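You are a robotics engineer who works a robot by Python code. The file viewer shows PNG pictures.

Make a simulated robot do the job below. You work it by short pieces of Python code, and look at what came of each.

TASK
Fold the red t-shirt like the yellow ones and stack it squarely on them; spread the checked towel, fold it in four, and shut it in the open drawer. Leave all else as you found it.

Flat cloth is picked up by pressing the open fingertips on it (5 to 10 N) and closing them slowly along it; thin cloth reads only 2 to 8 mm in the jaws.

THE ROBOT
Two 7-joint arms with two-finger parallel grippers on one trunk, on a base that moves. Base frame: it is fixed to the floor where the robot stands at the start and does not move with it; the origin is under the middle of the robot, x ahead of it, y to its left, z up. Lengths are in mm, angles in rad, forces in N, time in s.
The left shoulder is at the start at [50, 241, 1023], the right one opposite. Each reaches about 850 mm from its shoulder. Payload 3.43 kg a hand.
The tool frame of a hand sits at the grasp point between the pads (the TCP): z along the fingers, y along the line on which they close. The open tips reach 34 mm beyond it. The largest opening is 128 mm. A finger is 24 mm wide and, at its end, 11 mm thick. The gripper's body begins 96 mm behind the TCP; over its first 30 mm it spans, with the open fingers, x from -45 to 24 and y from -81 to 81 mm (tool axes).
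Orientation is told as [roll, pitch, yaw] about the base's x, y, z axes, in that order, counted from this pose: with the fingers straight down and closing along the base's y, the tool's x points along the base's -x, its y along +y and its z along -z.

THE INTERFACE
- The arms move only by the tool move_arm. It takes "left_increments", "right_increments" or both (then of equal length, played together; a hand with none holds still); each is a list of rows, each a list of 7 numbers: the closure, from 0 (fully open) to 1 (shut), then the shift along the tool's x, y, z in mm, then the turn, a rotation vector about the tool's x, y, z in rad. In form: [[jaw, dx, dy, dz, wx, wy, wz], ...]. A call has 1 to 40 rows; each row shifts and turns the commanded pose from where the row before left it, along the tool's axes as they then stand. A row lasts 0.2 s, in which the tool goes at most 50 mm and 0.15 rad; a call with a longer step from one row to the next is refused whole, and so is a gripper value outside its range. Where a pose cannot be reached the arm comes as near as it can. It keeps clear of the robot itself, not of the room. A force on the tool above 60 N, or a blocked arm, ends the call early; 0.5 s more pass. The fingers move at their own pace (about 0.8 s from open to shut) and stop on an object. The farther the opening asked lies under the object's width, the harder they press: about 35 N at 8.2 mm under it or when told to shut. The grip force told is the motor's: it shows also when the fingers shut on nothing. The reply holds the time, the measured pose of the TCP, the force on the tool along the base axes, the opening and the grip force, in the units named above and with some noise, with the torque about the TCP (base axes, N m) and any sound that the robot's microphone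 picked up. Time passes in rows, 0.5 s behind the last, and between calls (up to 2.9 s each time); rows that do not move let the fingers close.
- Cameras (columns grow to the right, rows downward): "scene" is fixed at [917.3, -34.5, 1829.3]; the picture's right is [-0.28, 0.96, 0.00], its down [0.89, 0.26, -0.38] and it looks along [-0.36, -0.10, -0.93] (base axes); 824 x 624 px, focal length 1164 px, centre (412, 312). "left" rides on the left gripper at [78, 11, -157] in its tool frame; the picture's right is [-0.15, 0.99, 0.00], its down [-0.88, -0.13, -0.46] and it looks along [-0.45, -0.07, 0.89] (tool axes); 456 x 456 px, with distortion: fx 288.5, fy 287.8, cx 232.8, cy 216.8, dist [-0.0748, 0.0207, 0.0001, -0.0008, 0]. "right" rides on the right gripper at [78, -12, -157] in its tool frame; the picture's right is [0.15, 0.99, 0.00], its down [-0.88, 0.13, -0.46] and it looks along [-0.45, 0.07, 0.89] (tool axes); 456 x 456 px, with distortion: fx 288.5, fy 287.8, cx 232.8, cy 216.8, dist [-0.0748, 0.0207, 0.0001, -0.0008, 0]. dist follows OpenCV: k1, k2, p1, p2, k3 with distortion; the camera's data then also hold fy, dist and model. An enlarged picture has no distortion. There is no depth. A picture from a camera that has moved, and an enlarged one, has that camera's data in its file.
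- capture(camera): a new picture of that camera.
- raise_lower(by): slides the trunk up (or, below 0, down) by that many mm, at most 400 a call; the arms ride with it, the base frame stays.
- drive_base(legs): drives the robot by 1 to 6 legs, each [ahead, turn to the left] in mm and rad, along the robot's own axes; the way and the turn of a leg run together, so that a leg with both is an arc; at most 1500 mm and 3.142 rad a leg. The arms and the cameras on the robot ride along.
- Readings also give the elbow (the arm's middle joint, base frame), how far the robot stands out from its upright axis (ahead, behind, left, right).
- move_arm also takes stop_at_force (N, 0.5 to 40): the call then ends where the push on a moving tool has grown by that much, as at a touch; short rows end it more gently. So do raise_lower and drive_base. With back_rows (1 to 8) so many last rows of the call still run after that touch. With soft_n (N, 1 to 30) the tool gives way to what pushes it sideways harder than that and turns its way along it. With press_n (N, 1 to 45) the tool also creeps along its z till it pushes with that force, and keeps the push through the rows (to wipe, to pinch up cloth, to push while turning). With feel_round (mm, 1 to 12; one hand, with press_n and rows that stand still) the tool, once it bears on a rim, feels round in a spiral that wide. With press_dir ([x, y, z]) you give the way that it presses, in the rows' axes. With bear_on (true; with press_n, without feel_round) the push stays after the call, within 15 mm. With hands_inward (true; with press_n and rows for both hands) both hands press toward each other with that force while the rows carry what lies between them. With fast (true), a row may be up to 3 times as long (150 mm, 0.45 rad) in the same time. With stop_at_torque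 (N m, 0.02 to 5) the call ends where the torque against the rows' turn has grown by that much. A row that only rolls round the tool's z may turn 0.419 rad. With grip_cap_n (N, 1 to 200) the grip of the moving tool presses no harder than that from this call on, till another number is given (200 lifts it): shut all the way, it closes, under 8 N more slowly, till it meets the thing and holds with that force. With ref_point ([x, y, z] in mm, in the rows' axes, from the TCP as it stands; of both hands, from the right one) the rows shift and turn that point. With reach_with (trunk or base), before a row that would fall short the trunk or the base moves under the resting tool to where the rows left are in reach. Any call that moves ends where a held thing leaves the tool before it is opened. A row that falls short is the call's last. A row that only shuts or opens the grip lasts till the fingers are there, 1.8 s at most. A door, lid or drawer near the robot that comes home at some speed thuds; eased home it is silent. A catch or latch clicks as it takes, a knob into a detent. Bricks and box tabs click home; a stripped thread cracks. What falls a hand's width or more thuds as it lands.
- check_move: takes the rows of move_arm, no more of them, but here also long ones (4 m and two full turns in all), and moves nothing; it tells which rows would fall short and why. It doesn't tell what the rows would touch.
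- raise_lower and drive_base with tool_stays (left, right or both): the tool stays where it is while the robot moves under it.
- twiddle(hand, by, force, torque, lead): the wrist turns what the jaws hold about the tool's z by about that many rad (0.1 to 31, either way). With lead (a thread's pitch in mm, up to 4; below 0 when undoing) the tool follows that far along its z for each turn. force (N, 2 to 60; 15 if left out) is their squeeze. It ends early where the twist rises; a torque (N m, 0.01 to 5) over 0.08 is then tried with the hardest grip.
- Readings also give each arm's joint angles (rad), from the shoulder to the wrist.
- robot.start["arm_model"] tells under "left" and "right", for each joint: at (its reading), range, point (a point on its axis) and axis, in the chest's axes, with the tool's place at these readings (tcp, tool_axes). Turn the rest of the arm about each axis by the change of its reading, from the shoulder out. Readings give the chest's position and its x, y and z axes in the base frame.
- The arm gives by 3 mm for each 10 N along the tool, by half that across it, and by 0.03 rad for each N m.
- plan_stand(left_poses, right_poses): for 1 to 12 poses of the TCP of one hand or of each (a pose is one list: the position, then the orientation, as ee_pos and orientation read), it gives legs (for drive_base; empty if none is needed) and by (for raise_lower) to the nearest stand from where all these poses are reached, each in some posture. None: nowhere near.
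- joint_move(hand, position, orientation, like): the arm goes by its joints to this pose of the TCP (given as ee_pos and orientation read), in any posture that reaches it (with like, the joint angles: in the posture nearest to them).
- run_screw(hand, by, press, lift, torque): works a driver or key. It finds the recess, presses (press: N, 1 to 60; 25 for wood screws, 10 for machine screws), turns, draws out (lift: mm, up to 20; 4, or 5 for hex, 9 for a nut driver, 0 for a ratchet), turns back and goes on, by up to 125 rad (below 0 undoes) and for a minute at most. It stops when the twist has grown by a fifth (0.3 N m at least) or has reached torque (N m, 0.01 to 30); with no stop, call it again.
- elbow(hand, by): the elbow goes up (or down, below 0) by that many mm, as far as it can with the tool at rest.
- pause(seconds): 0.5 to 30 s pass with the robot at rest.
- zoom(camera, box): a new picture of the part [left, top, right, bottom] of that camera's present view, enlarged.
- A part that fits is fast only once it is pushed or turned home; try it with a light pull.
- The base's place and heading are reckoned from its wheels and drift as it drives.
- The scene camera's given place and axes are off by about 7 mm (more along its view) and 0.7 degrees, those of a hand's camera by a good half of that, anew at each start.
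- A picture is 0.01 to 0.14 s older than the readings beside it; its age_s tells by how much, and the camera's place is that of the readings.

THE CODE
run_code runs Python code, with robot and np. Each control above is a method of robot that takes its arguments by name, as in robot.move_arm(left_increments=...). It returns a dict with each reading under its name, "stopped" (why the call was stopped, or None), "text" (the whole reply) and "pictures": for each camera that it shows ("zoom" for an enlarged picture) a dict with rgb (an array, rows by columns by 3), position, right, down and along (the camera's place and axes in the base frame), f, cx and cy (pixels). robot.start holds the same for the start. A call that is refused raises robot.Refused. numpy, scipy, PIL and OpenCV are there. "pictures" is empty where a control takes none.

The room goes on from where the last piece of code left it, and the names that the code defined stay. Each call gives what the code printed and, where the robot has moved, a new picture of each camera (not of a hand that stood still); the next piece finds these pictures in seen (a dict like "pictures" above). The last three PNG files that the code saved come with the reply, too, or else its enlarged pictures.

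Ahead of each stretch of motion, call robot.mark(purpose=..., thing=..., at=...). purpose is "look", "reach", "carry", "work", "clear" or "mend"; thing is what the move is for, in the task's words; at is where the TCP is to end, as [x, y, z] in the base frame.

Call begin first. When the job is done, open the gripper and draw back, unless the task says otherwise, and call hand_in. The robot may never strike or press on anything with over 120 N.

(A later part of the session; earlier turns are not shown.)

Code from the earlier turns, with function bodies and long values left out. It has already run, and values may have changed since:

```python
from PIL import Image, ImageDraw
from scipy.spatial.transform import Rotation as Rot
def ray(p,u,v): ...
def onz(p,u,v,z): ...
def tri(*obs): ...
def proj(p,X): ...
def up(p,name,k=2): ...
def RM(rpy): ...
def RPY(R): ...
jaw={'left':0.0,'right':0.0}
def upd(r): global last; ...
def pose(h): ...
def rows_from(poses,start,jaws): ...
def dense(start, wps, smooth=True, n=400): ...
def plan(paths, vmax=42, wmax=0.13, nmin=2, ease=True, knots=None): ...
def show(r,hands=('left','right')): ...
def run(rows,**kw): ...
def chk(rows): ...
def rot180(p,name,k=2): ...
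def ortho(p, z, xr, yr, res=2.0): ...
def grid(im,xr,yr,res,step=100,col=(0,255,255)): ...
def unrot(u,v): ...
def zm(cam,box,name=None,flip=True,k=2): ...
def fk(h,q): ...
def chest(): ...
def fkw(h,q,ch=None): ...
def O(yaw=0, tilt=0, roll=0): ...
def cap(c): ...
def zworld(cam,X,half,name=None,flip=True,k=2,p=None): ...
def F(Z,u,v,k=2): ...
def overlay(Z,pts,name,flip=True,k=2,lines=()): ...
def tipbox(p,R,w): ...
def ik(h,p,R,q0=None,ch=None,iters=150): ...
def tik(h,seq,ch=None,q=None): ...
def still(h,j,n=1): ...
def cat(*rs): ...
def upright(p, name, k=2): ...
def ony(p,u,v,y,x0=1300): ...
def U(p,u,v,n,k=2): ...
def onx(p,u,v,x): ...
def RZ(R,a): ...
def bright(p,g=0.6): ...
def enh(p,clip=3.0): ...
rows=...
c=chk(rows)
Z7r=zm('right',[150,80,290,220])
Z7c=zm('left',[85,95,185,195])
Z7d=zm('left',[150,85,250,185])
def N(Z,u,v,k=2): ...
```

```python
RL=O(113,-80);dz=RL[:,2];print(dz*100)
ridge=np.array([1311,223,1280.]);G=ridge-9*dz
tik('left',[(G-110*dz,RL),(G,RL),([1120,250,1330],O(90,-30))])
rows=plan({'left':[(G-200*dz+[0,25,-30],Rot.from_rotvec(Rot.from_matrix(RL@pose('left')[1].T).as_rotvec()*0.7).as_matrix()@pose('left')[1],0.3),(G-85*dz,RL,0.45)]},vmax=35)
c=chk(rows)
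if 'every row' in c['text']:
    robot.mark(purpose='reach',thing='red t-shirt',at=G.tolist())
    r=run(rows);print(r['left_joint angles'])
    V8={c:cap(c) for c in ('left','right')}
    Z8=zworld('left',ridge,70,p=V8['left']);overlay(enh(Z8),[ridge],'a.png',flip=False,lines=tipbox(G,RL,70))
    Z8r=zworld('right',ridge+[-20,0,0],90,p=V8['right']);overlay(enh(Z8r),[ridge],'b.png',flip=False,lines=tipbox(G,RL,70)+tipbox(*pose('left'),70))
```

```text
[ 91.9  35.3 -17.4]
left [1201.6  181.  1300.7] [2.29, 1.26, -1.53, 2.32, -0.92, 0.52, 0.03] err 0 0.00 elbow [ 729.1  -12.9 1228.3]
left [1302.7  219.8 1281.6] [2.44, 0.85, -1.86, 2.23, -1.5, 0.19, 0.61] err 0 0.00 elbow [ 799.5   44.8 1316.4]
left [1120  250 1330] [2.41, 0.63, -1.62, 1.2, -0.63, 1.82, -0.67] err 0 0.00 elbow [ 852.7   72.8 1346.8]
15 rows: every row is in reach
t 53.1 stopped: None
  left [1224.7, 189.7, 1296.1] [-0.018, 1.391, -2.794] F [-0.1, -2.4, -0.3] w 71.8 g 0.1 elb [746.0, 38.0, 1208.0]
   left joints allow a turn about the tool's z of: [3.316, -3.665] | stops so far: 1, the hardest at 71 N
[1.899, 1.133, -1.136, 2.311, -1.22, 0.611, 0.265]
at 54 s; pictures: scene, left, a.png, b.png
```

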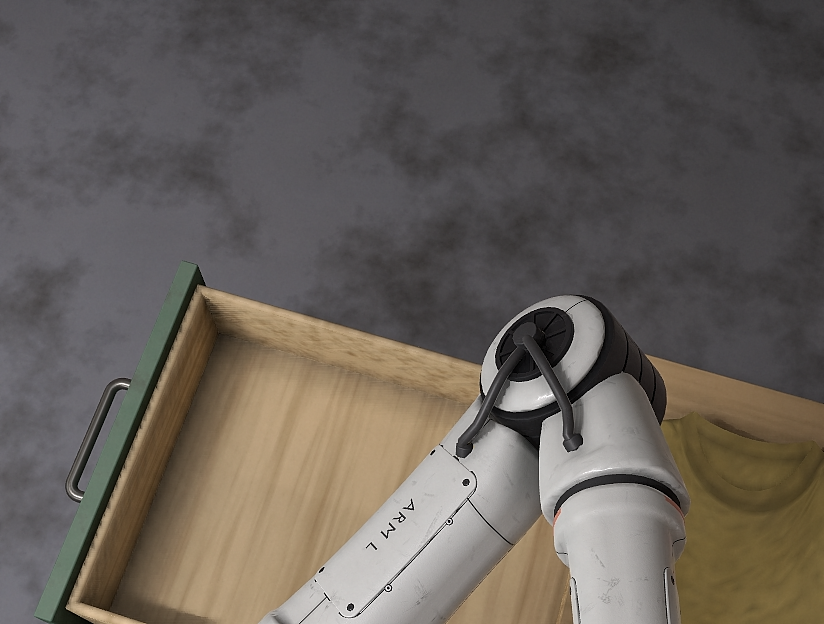

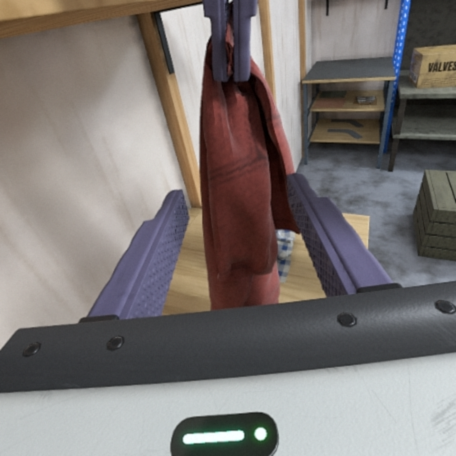

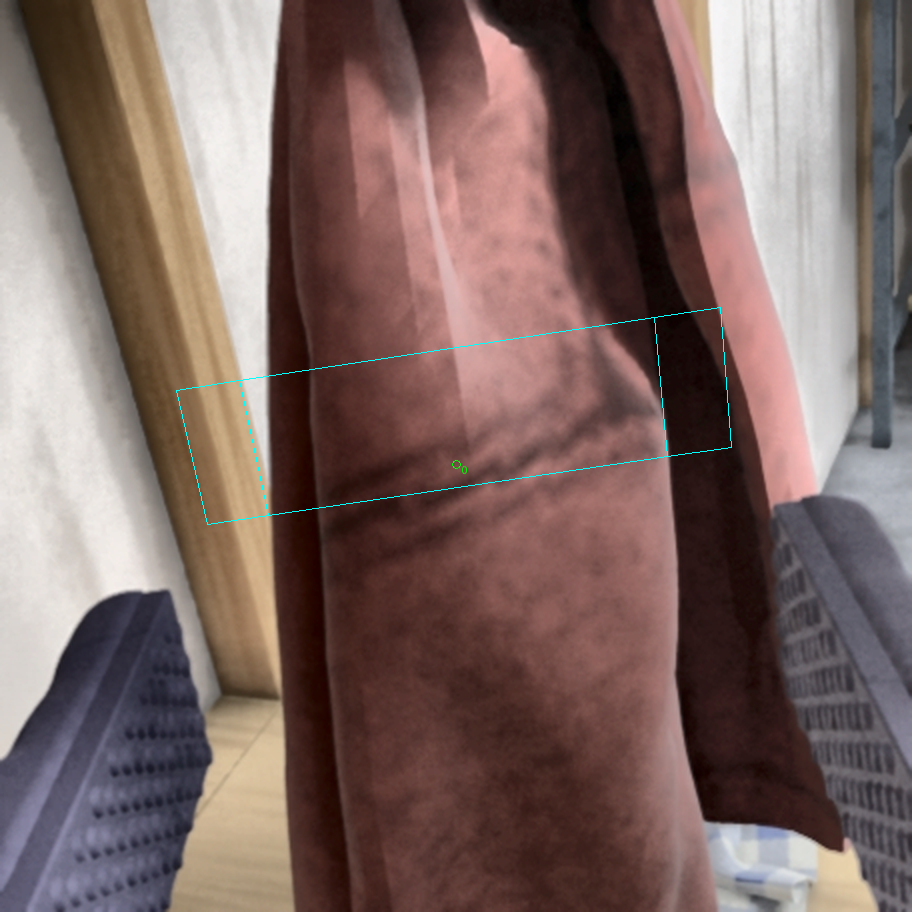

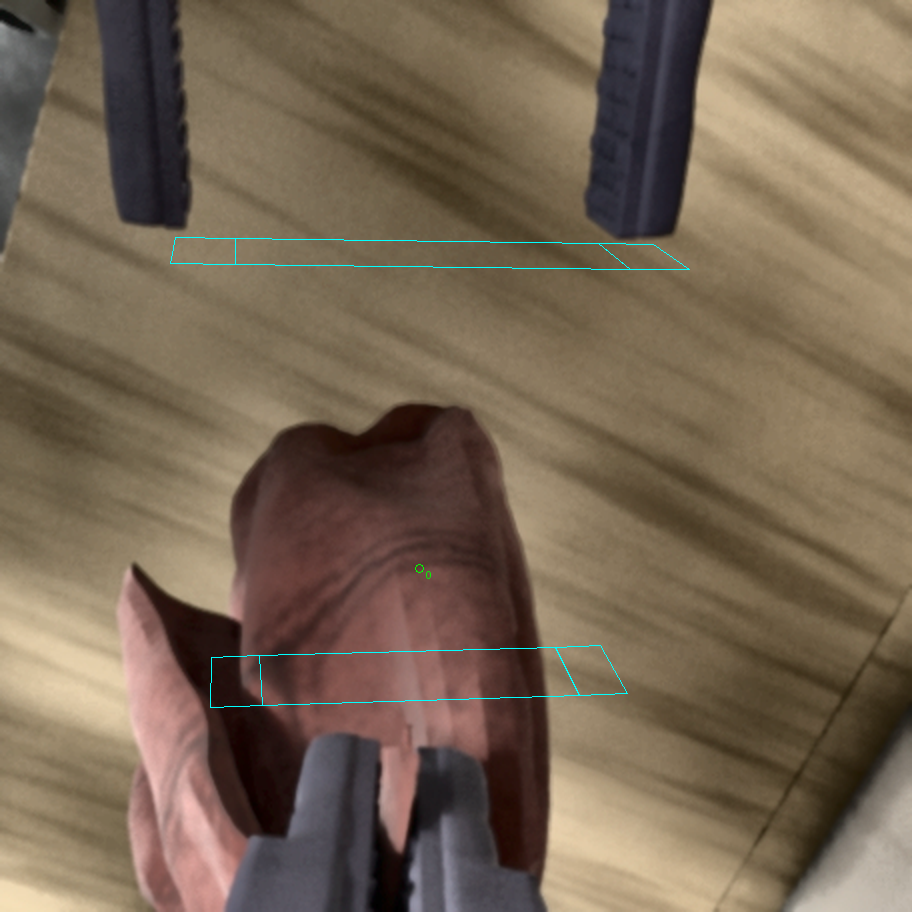

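```python
G=ridge-6*dz+np.array([0,-1,0])
rows=plan({'left':[(G,RL,0.45)]},vmax=25)
r=run(cat(rows,still('left',1)))
V9={c:cap(c) for c in ('left','right')}
Z=zworld('right',ridge,80,p=V9['right']);overlay(enh(Z),[],'b.png',flip=False)
Z=zworld('left',ridge,70,p=V9['left']);overlay(enh(Z),[],'a.png',flip=False)
```

```text
t 60.0 stopped: None
  left [1305.5, 219.8, 1280.8] [0.023, 1.396, -2.749] F [0.6, -2.7, 0.1] w 3.4 g 6.1 elb [802.0, 102.0, 1238.0]
   left joints allow a turn about the tool's z of: [3.665, -2.443] | stops so far: 1, the hardest at 71 N
at 60 s; pictures: scene, left, b.png, a.png
```

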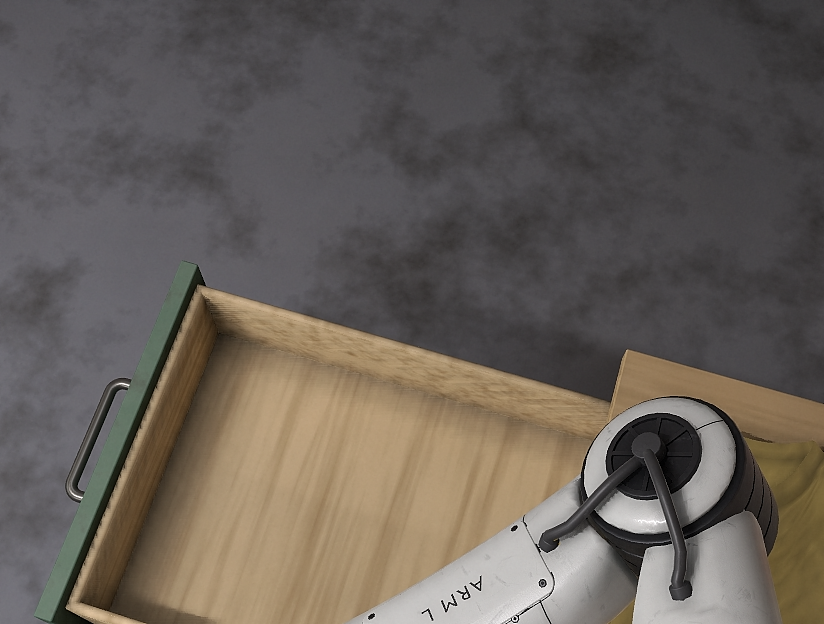

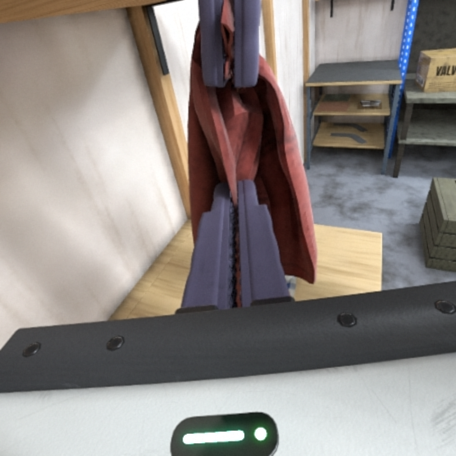

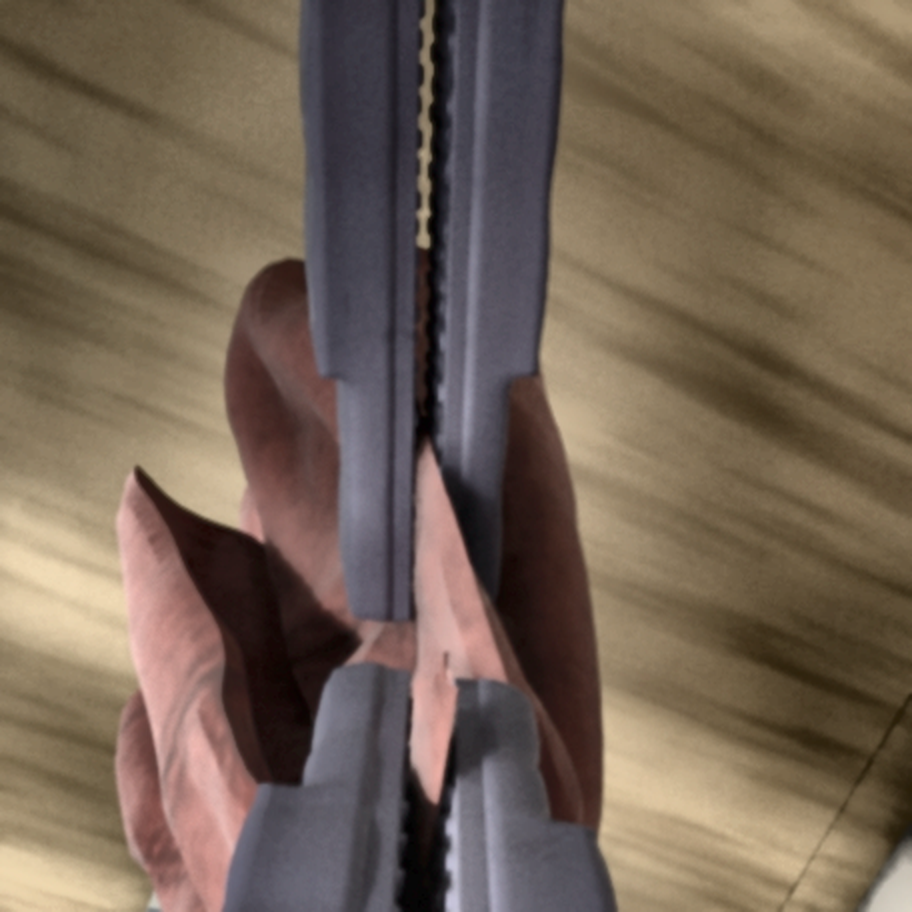

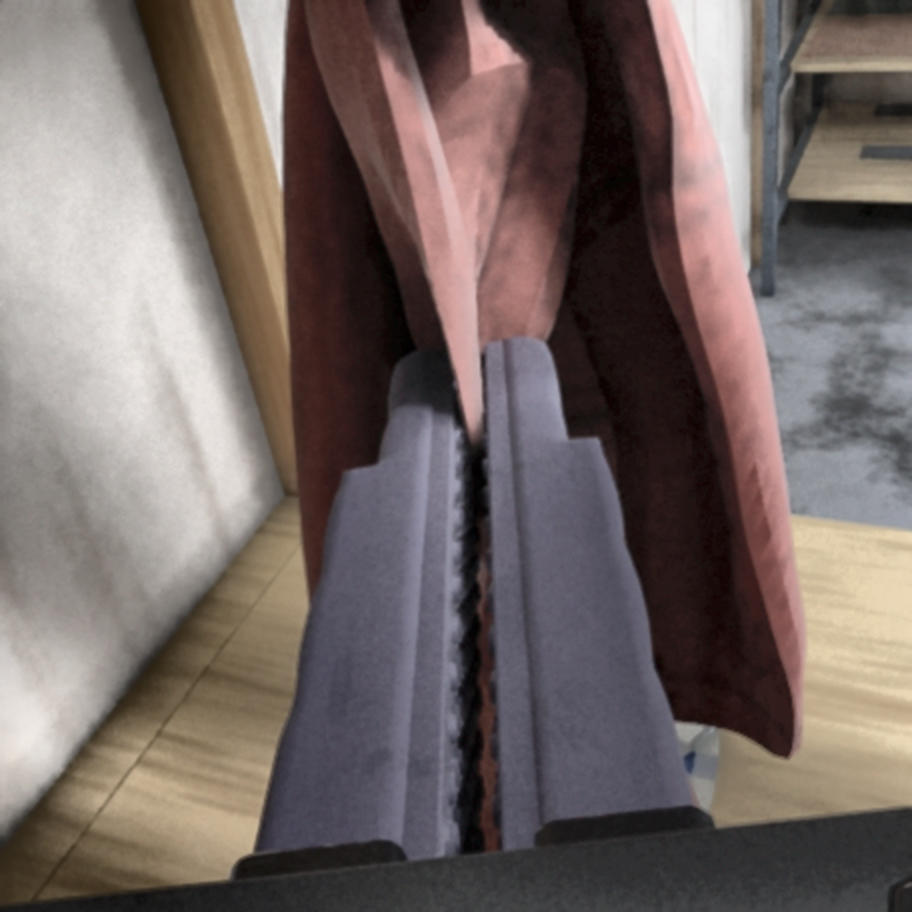

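```python
c=robot.capture(camera='left');print(c['left_gripper_force'],c['left_gripper_width'])
pr,Rr_=pose('right');pl,Rl_=pose('left')
pathR=[(pr+[45,0,15],O(-78,-8,6),0.45),([1450,225,1320],O(-85,-45),0.45),([1450,230,1170],O(-90,-85),0.45)]
pathL=[(pl+[-8,0,2],O(112,-77),1),([1230,225,1330],O(102,-50),1),([1170,230,1385],O(90,-25),1)]
tik('right',pathR);tik('left',pathL)
j0=jaw['right'];jaw['right']=0.45
rows=plan({'right':pathR,'left':pathL},vmax=32,wmax=0.12);jaw['right']=j0
pre={'right':[[0.45,0,0,0,0,0,0]],'left':[[1,0,0,0,0,0,0]]}
c=chk(cat(pre,rows))
```

```text
Traceback (most recent call last):
  File "code32", line 2, in <module>
    c=robot.capture(camera='left');print(c['left_gripper_force'],c['left_gripper_width'])
                                         ~^^^^^^^^^^^^^^^^^^^^^^
KeyError: 'left_gripper_force'
at 60 s; pictures: none, as the robot has not moved
```

```python
r=upd(robot.pause(seconds=0.5));show(r)
pr,Rr_=pose('right');pl,Rl_=pose('left')
pathR=[(pr+[45,0,15],O(-78,-8,6),0.45),([1450,225,1320],O(-85,-45),0.45),([1450,230,1170],O(-90,-85),0.45)]
pathL=[(pl+[-8,0,2],O(112,-77),1),([1230,225,1330],O(102,-50),1),([1170,230,1385],O(90,-25),1)]
tik('right',pathR);tik('left',pathL)
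j0=jaw['right'];jaw['right']=0.45
rows=plan({'right':pathR,'left':pathL},vmax=32,wmax=0.12);jaw['right']=j0
pre={'right':[[0.45,0,0,0,0,0,0]],'left':[[1,0,0,0,0,0,0]]}
c=chk(cat(pre,rows))
```

```text
t 60.5 stopped: None
  left [1305.5, 219.8, 1280.8] [0.023, 1.396, -2.749] F [0.7, -2.8, 0.1] w 3.4 g 5.2 elb [802.0, 102.0, 1238.0]
  right [1339.2, 220.0, 1385.3] [0.134, -0.003, 0.227] F [0.4, 0.4, -1.2] w 4.4 g 35.1 elb [1488.0, -7.0, 1441.1]
   stops so far: 1, the hardest at 71 N
right [1384.2  220.  1400.3] [2.88, 0.11, -2.47, 0.84, -0.18, 1.98, -1.23] err 7 0.02 elbow [1522.9  -25.3 1446.1]
right [1450  225 1320] [2.82, 0.73, -2.42, 1.35, -0.06, 1.62, -1.14] err 0 0.00 elbow [1695.5  -33.9 1374.8]
right [1450  230 1170] [2.48, 1.31, -2.49, 1.89, 0.14, 1.09, -1.63] err 0 0.00 elbow [1795.4  -56.9 1213.8]
left [1297.5  219.8 1282.8] [1.98, 0.86, -1.31, 2.19, -1.48, 0.57, 0.46] err 0 0.00 elbow [ 799.2   97.  1242.1]
left [1230  225 1330] [2.13, 0.69, -1.19, 1.63, -0.87, 1.36, -0.11] err 0 0.00 elbow [ 837.2  106.3 1290.3]
left [1170  230 1385] [2.5, 0.37, -1.59, 0.91, -0.62, 1.98, -0.61] err 0 0.00 elbow [ 927.3   73.7 1388.2]
15 rows: every row is in reach
at 61 s; pictures: scene
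```

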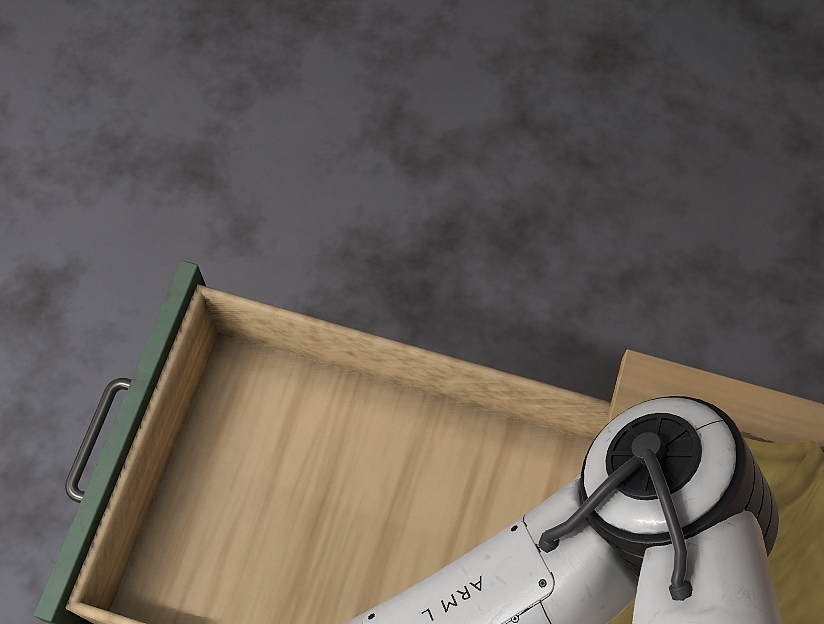

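```python
r=run(still('left',1,3));print(r['text'])
```

```text
t 61.2 stopped: None
  left [1305.5, 219.8, 1280.8] [0.023, 1.396, -2.749] F [0.6, -2.7, 0.0] w 3.4 g 5.8 elb [802.0, 102.0, 1238.0]
   left joints allow a turn about the tool's z of: [3.665, -2.443] | stops so far: 1, the hardest at 71 N
t: 61.2
left_ee_pos: [1305.5, 219.8, 1280.8]
left_orientation: [0.023, 1.396, -2.749]
left_wrist_force: [0.6, -2.7, 0.0]
left_mean force: [0.63, -2.73, 0.08]
left_wrist_torque: [0.28, -0.12, 0.4]
left_gripper_width: 3.4
left_gripper_force: 5.8
left_joint angles: [1.951, 0.843, -1.318, 2.227, -1.67, 0.522, 0.635]
left_elbow: [802.0, 102.0, 1238.0]
right_ee_pos: [1339.2, 220.0, 1385.3]
right_orientation: [0.134, -0.003, 0.227]
right_wrist_force: [0.3, 0.3, -1.2]
right_mean force: [0.42, 0.39, -1.11]
right_wrist_torque: [-0.2, 0.03, 0.05]
right_gripper_width: 4.4
right_gripper_force: 34.8
right_joint angles: [2.815, 0.009, -2.269, 0.77, -0.367, 2.019, -1.178]
right_elbow: [1488.0, -7.0, 1441.1]
left joints allow a turn about the tool's z of: [3.665, -2.443]
trunk travel left (down, up): [-323.0, 78.0]
robot x, y, heading: [1255.4, -161.3, 1.544]
stands out: [440.0, 280.0, 520.0, 300.0]
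chest position: [1255.2, -162.7, 1151.0]
chest axes: [[0.0253, 0.9997, 0.0], [-0.9997, 0.0253, 0.0], [0.0, 0.0, 1.0]]
stops so far: 1, the hardest at 71 N
at 61 s; pictures: scene
```

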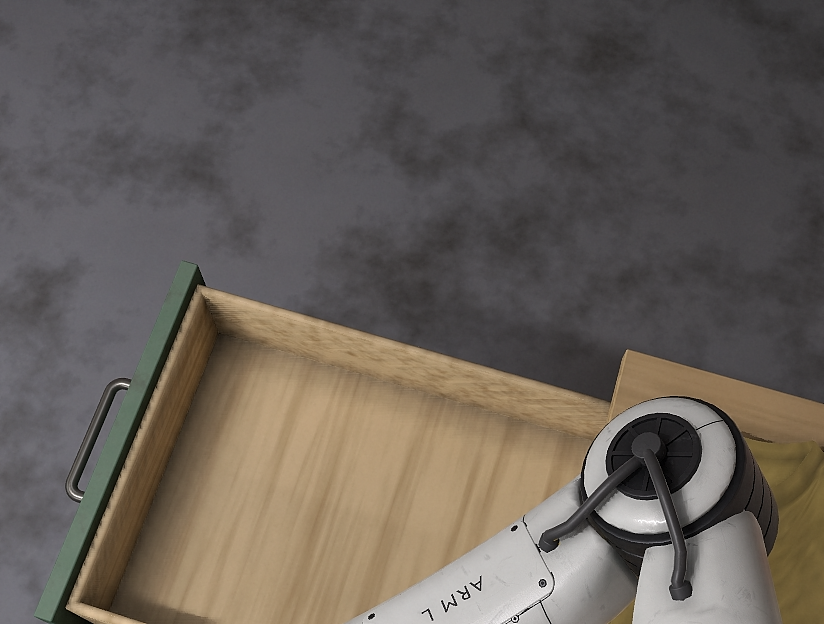

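```python
r=run(still('left',1,4),grip_cap_n=30)
```

```text
t 62.1 stopped: None
  left [1305.5, 219.9, 1280.8] [0.026, 1.396, -2.747] F [0.6, -2.8, 0.1] w 2.9 g 35.0 elb [802.0, 102.0, 1238.0]
   left joints allow a turn about the tool's z of: [3.665, -2.443] | stops so far: 1, the hardest at 71 N
at 62 s; pictures: scene
```

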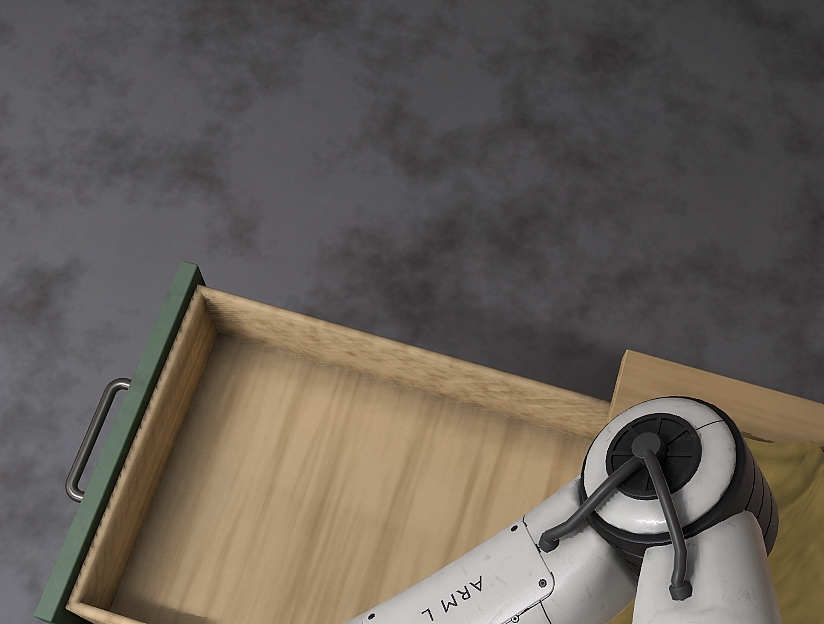

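```python
robot.mark(purpose='reach',thing='red t-shirt',at=[1450,230,1170])
r=run(cat(pre,rows))
V10={c:cap(c) for c in ('left','right')}
Z10=zworld('right',[1200,230,1160],170,p=V10['right']);upright(enh(Z10),'a.png')
Z10l=zworld('left',[1210,230,1200],100,p=V10['left']);overlay(enh(Z10l),[],'b.png',flip=False)
```

```text
t 66.3 stopped: None
  right [1449.7, 230.6, 1169.6] [0.009, 1.487, -0.028] F [1.6, -2.0, -1.5] w 70.7 g 0.1 elb [1799.0, -56.0, 1189.0]
  left [1169.8, 230.1, 1385.2] [0.0, 0.438, 3.107] F [0.4, -1.7, -1.5] w 2.9 g 35.0 elb [927.0, 87.0, 1378.0]
   left joints allow a turn about the tool's z of: [2.443, -4.014] | right joints allow a turn about the tool's z of: [4.538, -1.571] | stops so far: 1, the hardest at 71 N
at 67 s; pictures: scene, right, left, a.png, b.png
```

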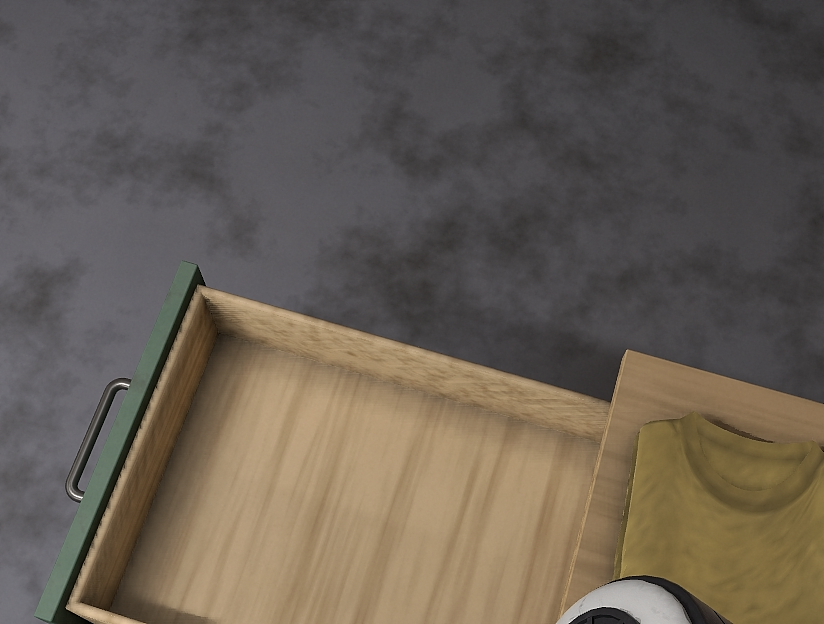

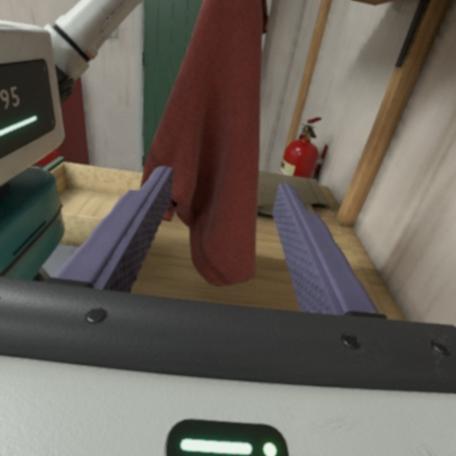

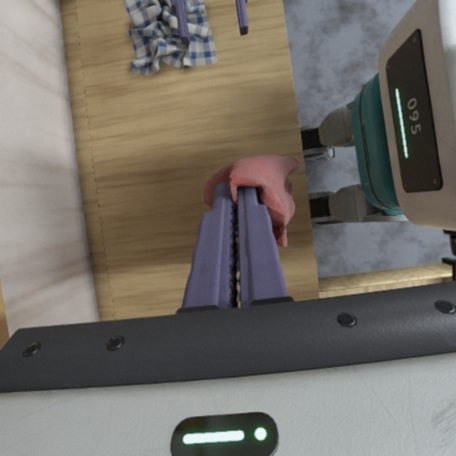

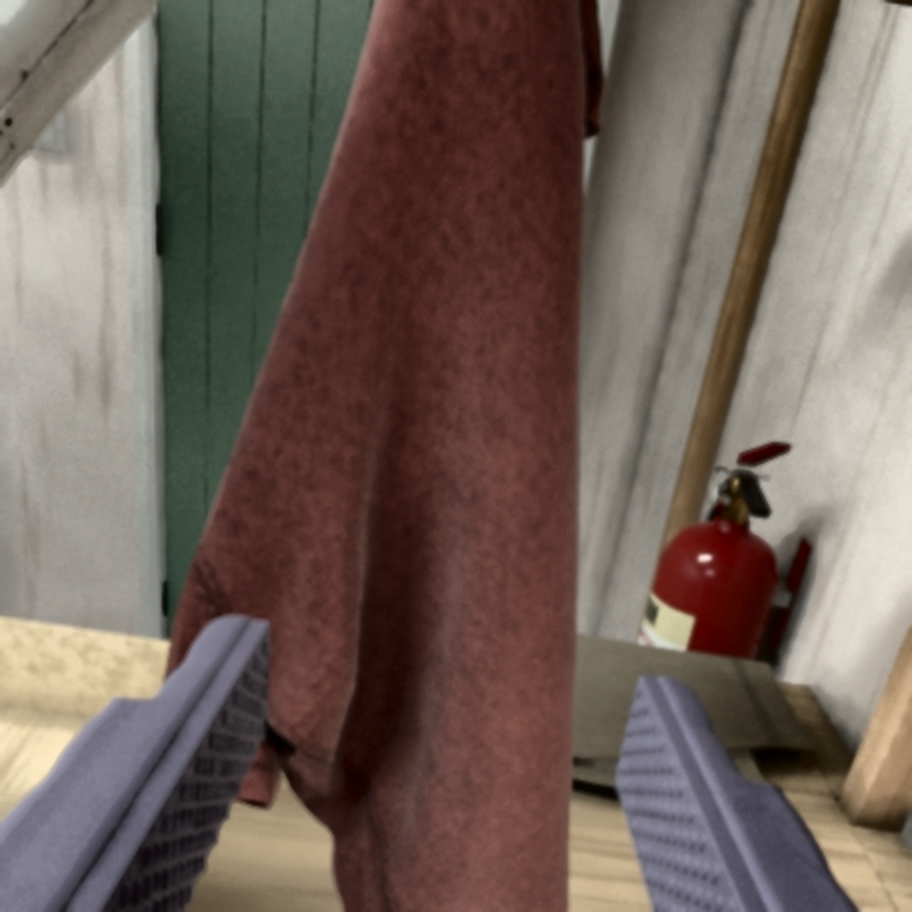

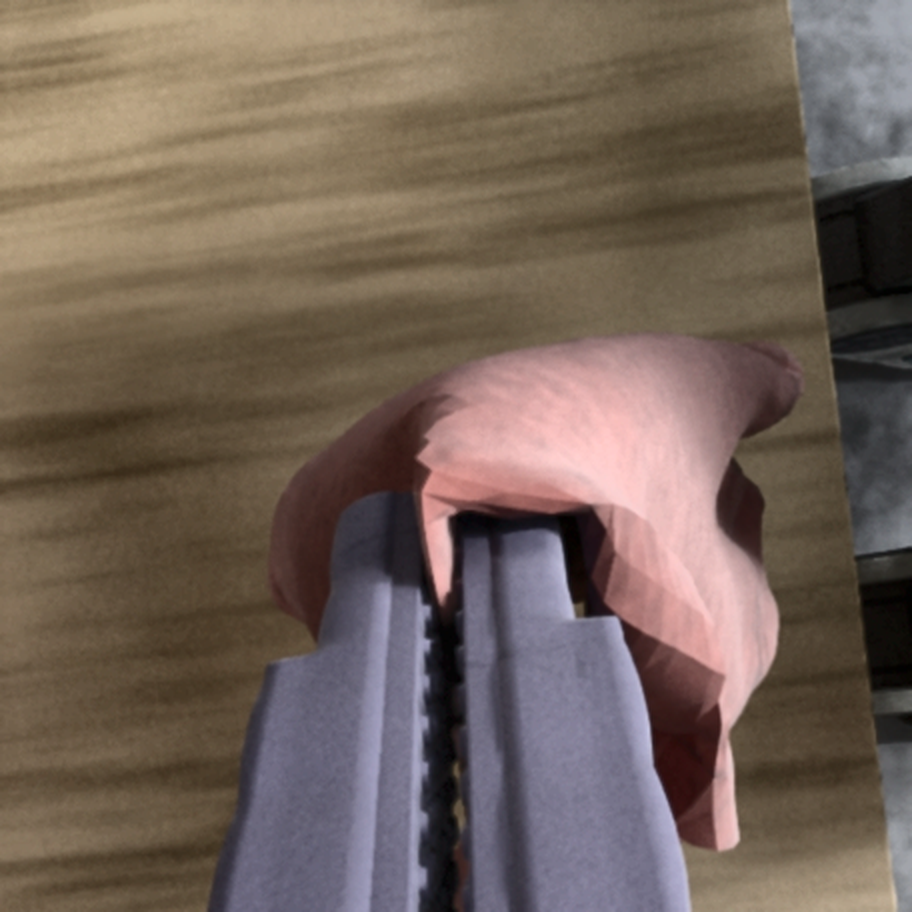

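```python
pl,Rl_=pose('left')
rows=plan({'left':[([1170,235,1385],RZ(Rl_,-88),1)]},vmax=32,wmax=0.125)
c=chk(rows)
if 'every row' in c['text']:
    robot.mark(purpose='work',thing='red t-shirt',at=[1170,235,1385])
    r=run(rows)
    V11={c:cap(c) for c in ('left','right')}
    Z11=zworld('right',[1220,240,1130],150,p=V11['right']);upright(enh(Z11),'a.png')
    Z11l=zworld('left',[1210,230,1200],100,p=V11['left']);overlay(enh(Z11l),[],'b.png',flip=False)
```

```text
13 rows: every row is in reach
t 72.1 stopped: None
  left [1169.5, 235.0, 1385.9] [0.438, 0.019, -1.639] F [0.1, -1.0, -0.9] w 2.9 g 34.8 elb [931.0, 63.0, 1398.0]
   left joints allow a turn about the tool's z of: [3.84, -2.443] | stops so far: 1, the hardest at 71 N
at 73 s; pictures: scene, left, a.png, b.png
```

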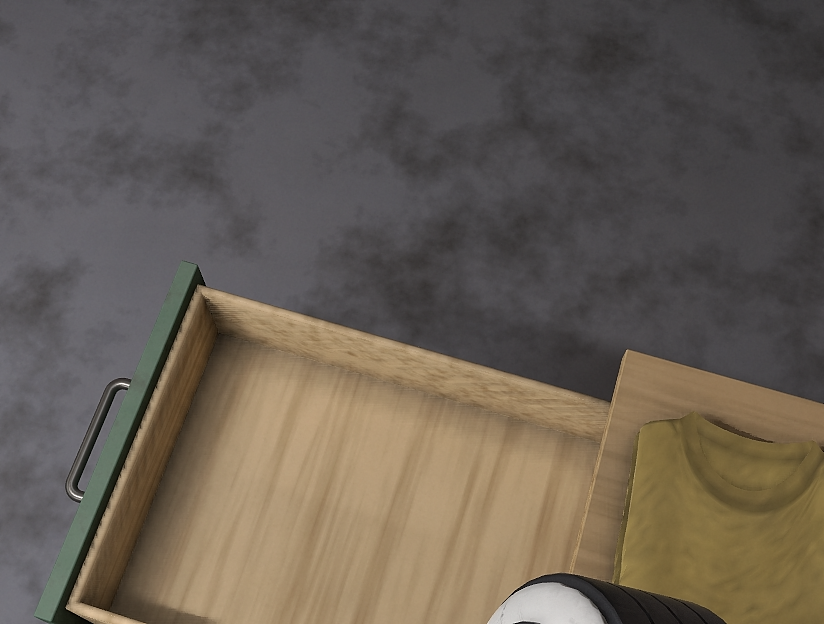

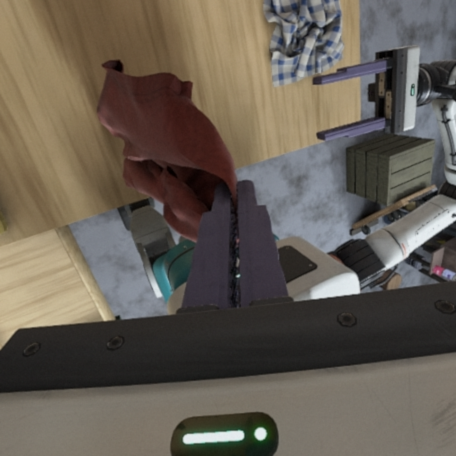

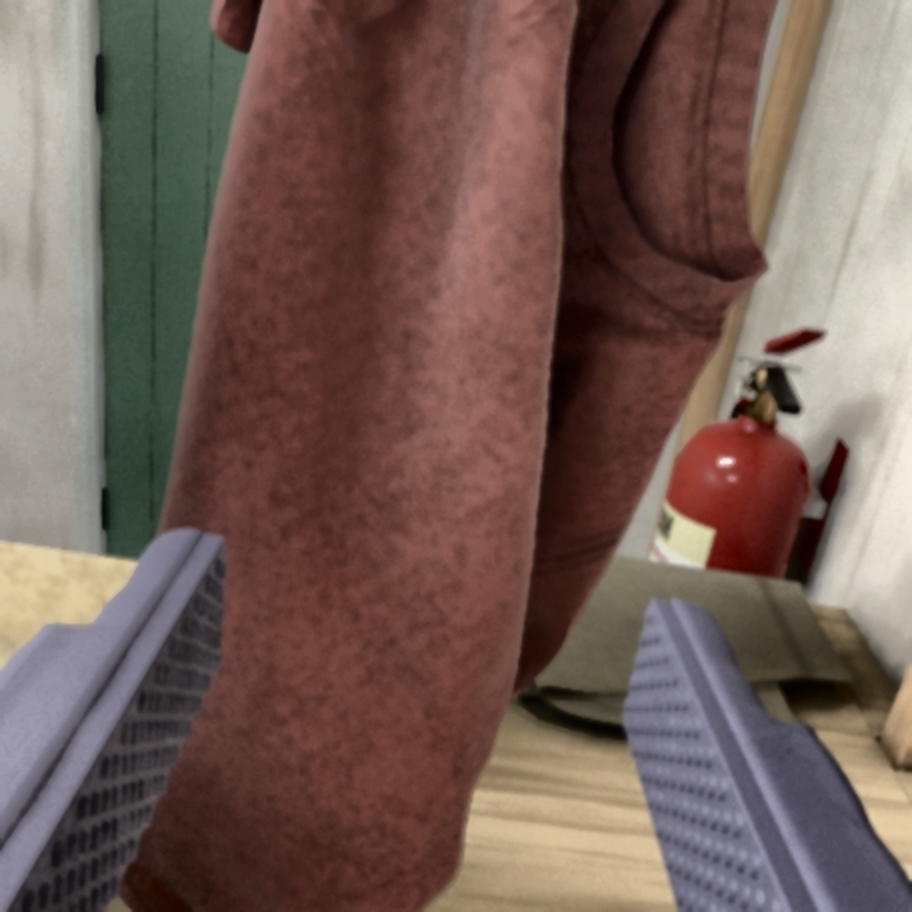

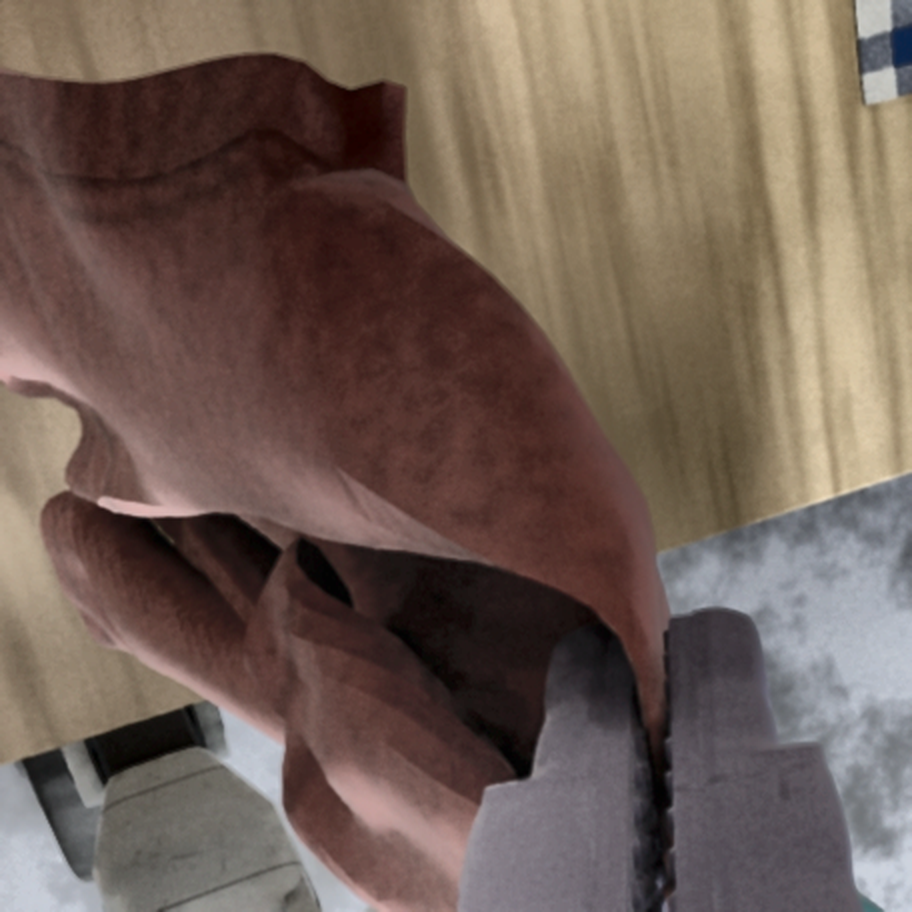

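```python
pl,Rl_=pose('left')
rows=plan({'left':[([1170,235,1385],RZ(Rl_,92),1)]},vmax=32,wmax=0.10)
c=chk(rows)
if 'every row' in c['text']:
    robot.mark(purpose='work',thing='red t-shirt',at=[1170,235,1385])
    r=run(rows)
    V12={c:cap(c) for c in ('left','right')}
    Z12=zworld('right',[1220,240,1130],150,p=V12['right']);upright(enh(Z12),'a.png')
    Z12l=zworld('left',[1210,240,1200],120,p=V12['left']);overlay(enh(Z12l),[],'b.png',flip=False)
```

```text
17 rows: every row is in reach
t 79.6 stopped: None
  left [1169.8, 234.8, 1383.8] [-0.033, 0.436, 3.026] F [0.8, -2.4, -1.2] w 2.9 g 35.1 elb [930.0, 91.0, 1376.0]
   left joints allow a turn about the tool's z of: [2.269, -4.014] | stops so far: 1, the hardest at 71 N
at 80 s; pictures: scene, left, a.png, b.png
```

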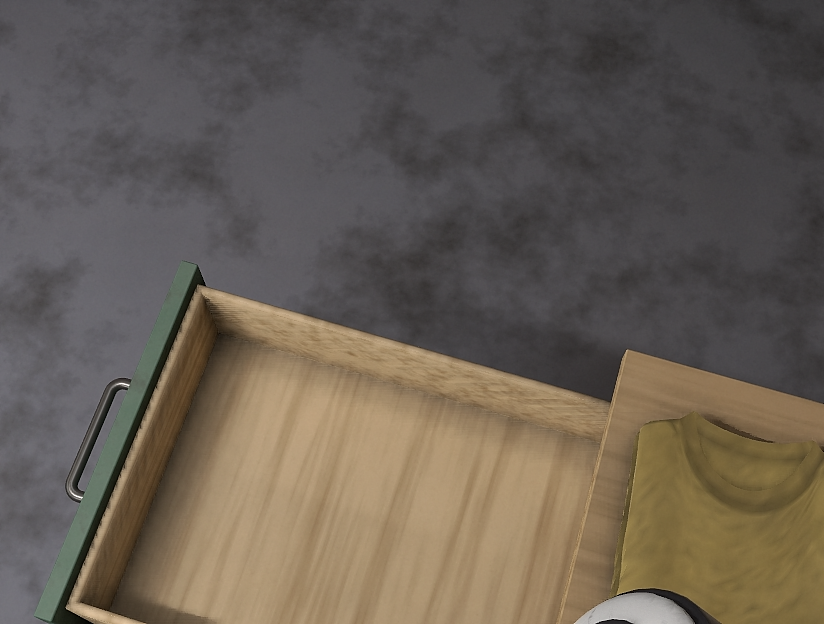

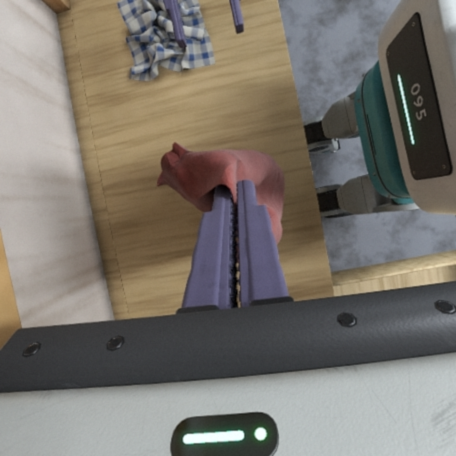

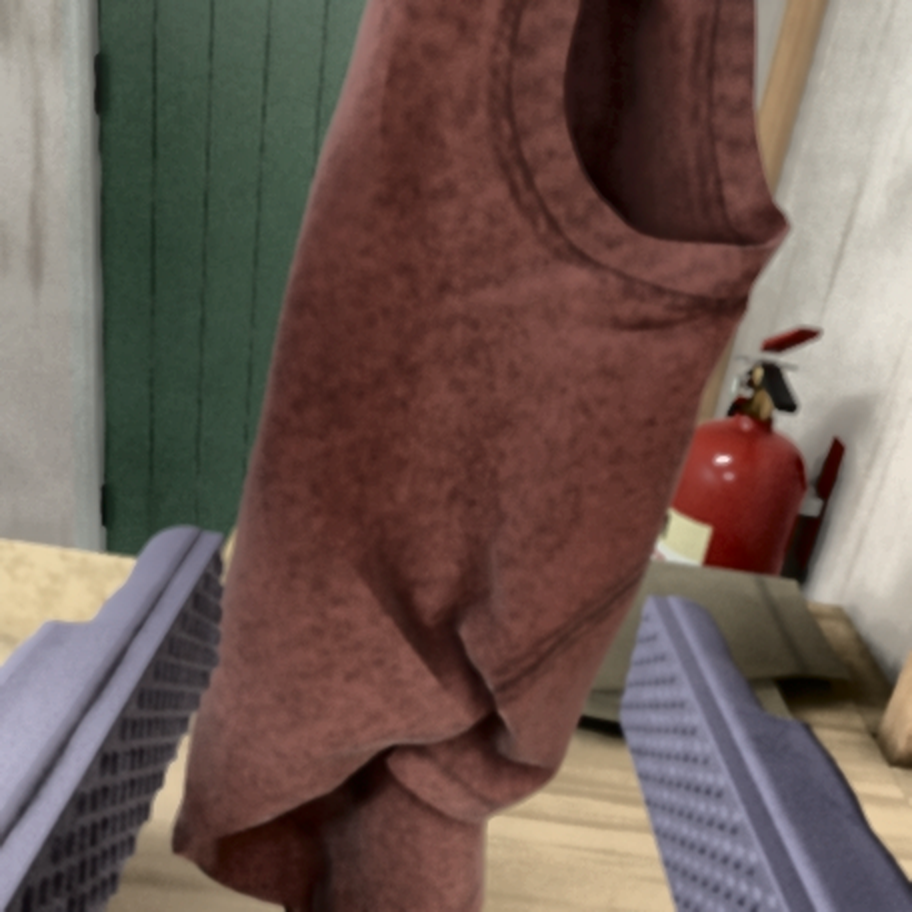

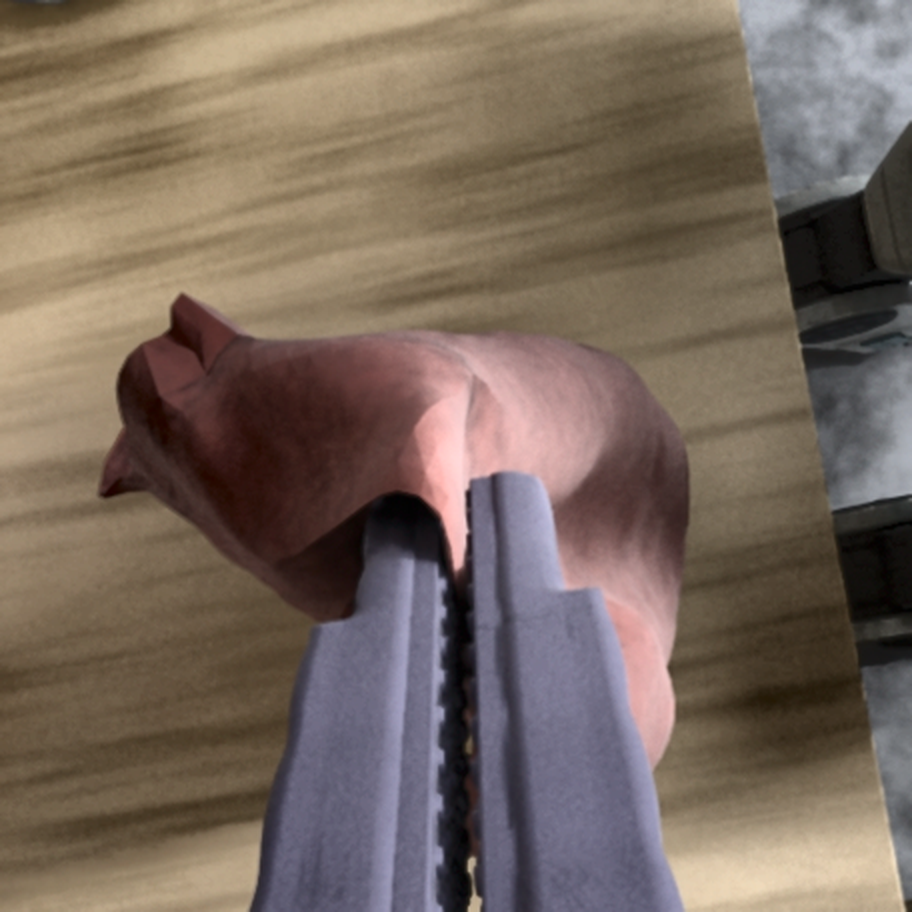

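```python
upright(V12['right'],'r.png')
for p_,R_ in [([1170,220,1350],RZ(O(0,8),-85)),([1130,220,1340],RZ(O(20,8),-65)),([1150,220,1320],O(85,5)),([1130,220,1370],RZ(O(0,18),-85)),([1100,220,1360],RZ(O(25,18),-60))]:
    tik('left',[(p_,R_)])
print(onx(V10['right'],225,286,1190))
```

```text
left [1170  220 1350] [2.72, 0.23, -1.91, 1.08, -0.66, 1.97, -0.8] err 0 0.00 elbow [ 967.2   27.4 1427.7]
left [1130  220 1340] [2.76, 0.31, -1.99, 1.17, -0.68, 1.97, -0.86] err 0 0.00 elbow [ 942.1   16.2 1427.3]
left [1150  220 1320] [2.77, 0.17, -2.18, 1.1, -0.5, 1.98, -0.94] err 0 0.00 elbow [ 981.6   16.9 1434.6]
left [1130  220 1370] [2.7, 0.39, -1.72, 1.22, -0.89, 1.97, -0.75] err 0 0.00 elbow [ 918.8   24.  1416.3]
left [1100  220 1360] [2.82, 0.37, -1.95, 1.26, -0.83, 1.96, -0.88] err 0 0.00 elbow [ 923.5   -3.6 1429.9]
[1190.   269.3  844.6]
at 80 s; pictures: r.png
```

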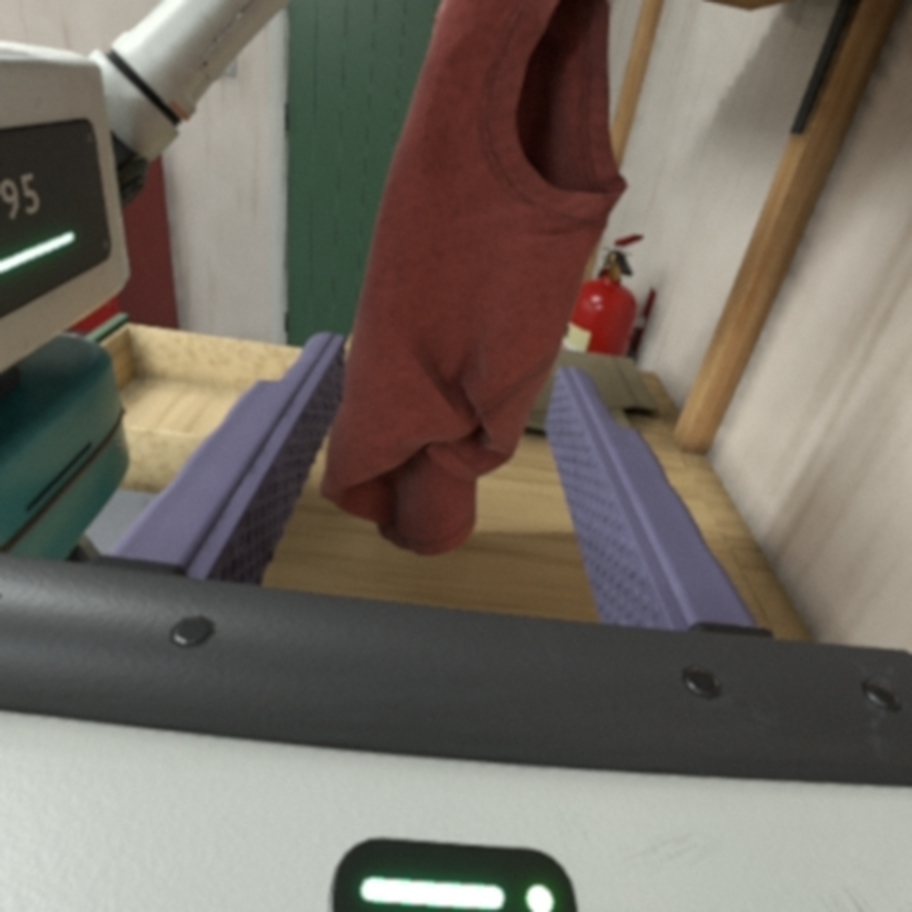

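```python
rows=plan({'left':[([1160,230,1360],RZ(O(10,8),-58),1)]},vmax=20,wmax=0.07)
c=chk(rows)
if 'every row' in c['text']:
    robot.mark(purpose='work',thing='red t-shirt',at=[1160,230,1360])
    r=run(rows)
    V13={c:cap(c) for c in ('left','right')}
    Z13=zworld('right',[1200,240,1100],150,p=V13['right']);upright(enh(Z13),'a.png')
    Z13l=zworld('left',[1190,230,1200],120,p=V13['left']);overlay(enh(Z13l),[],'b.png',flip=False)
```

```text
10 rows: every row is in reach
t 82.7 stopped: None
  left [1160.7, 230.1, 1360.2] [-0.124, -0.073, 2.733] F [0.4, -0.4, -0.9] w 2.9 g 35.1 elb [979.0, 27.0, 1430.0]
   left joints allow a turn about the tool's z of: [1.745, -4.363] | stops so far: 1, the hardest at 71 N
at 84 s; pictures: scene, left, a.png, b.png
```

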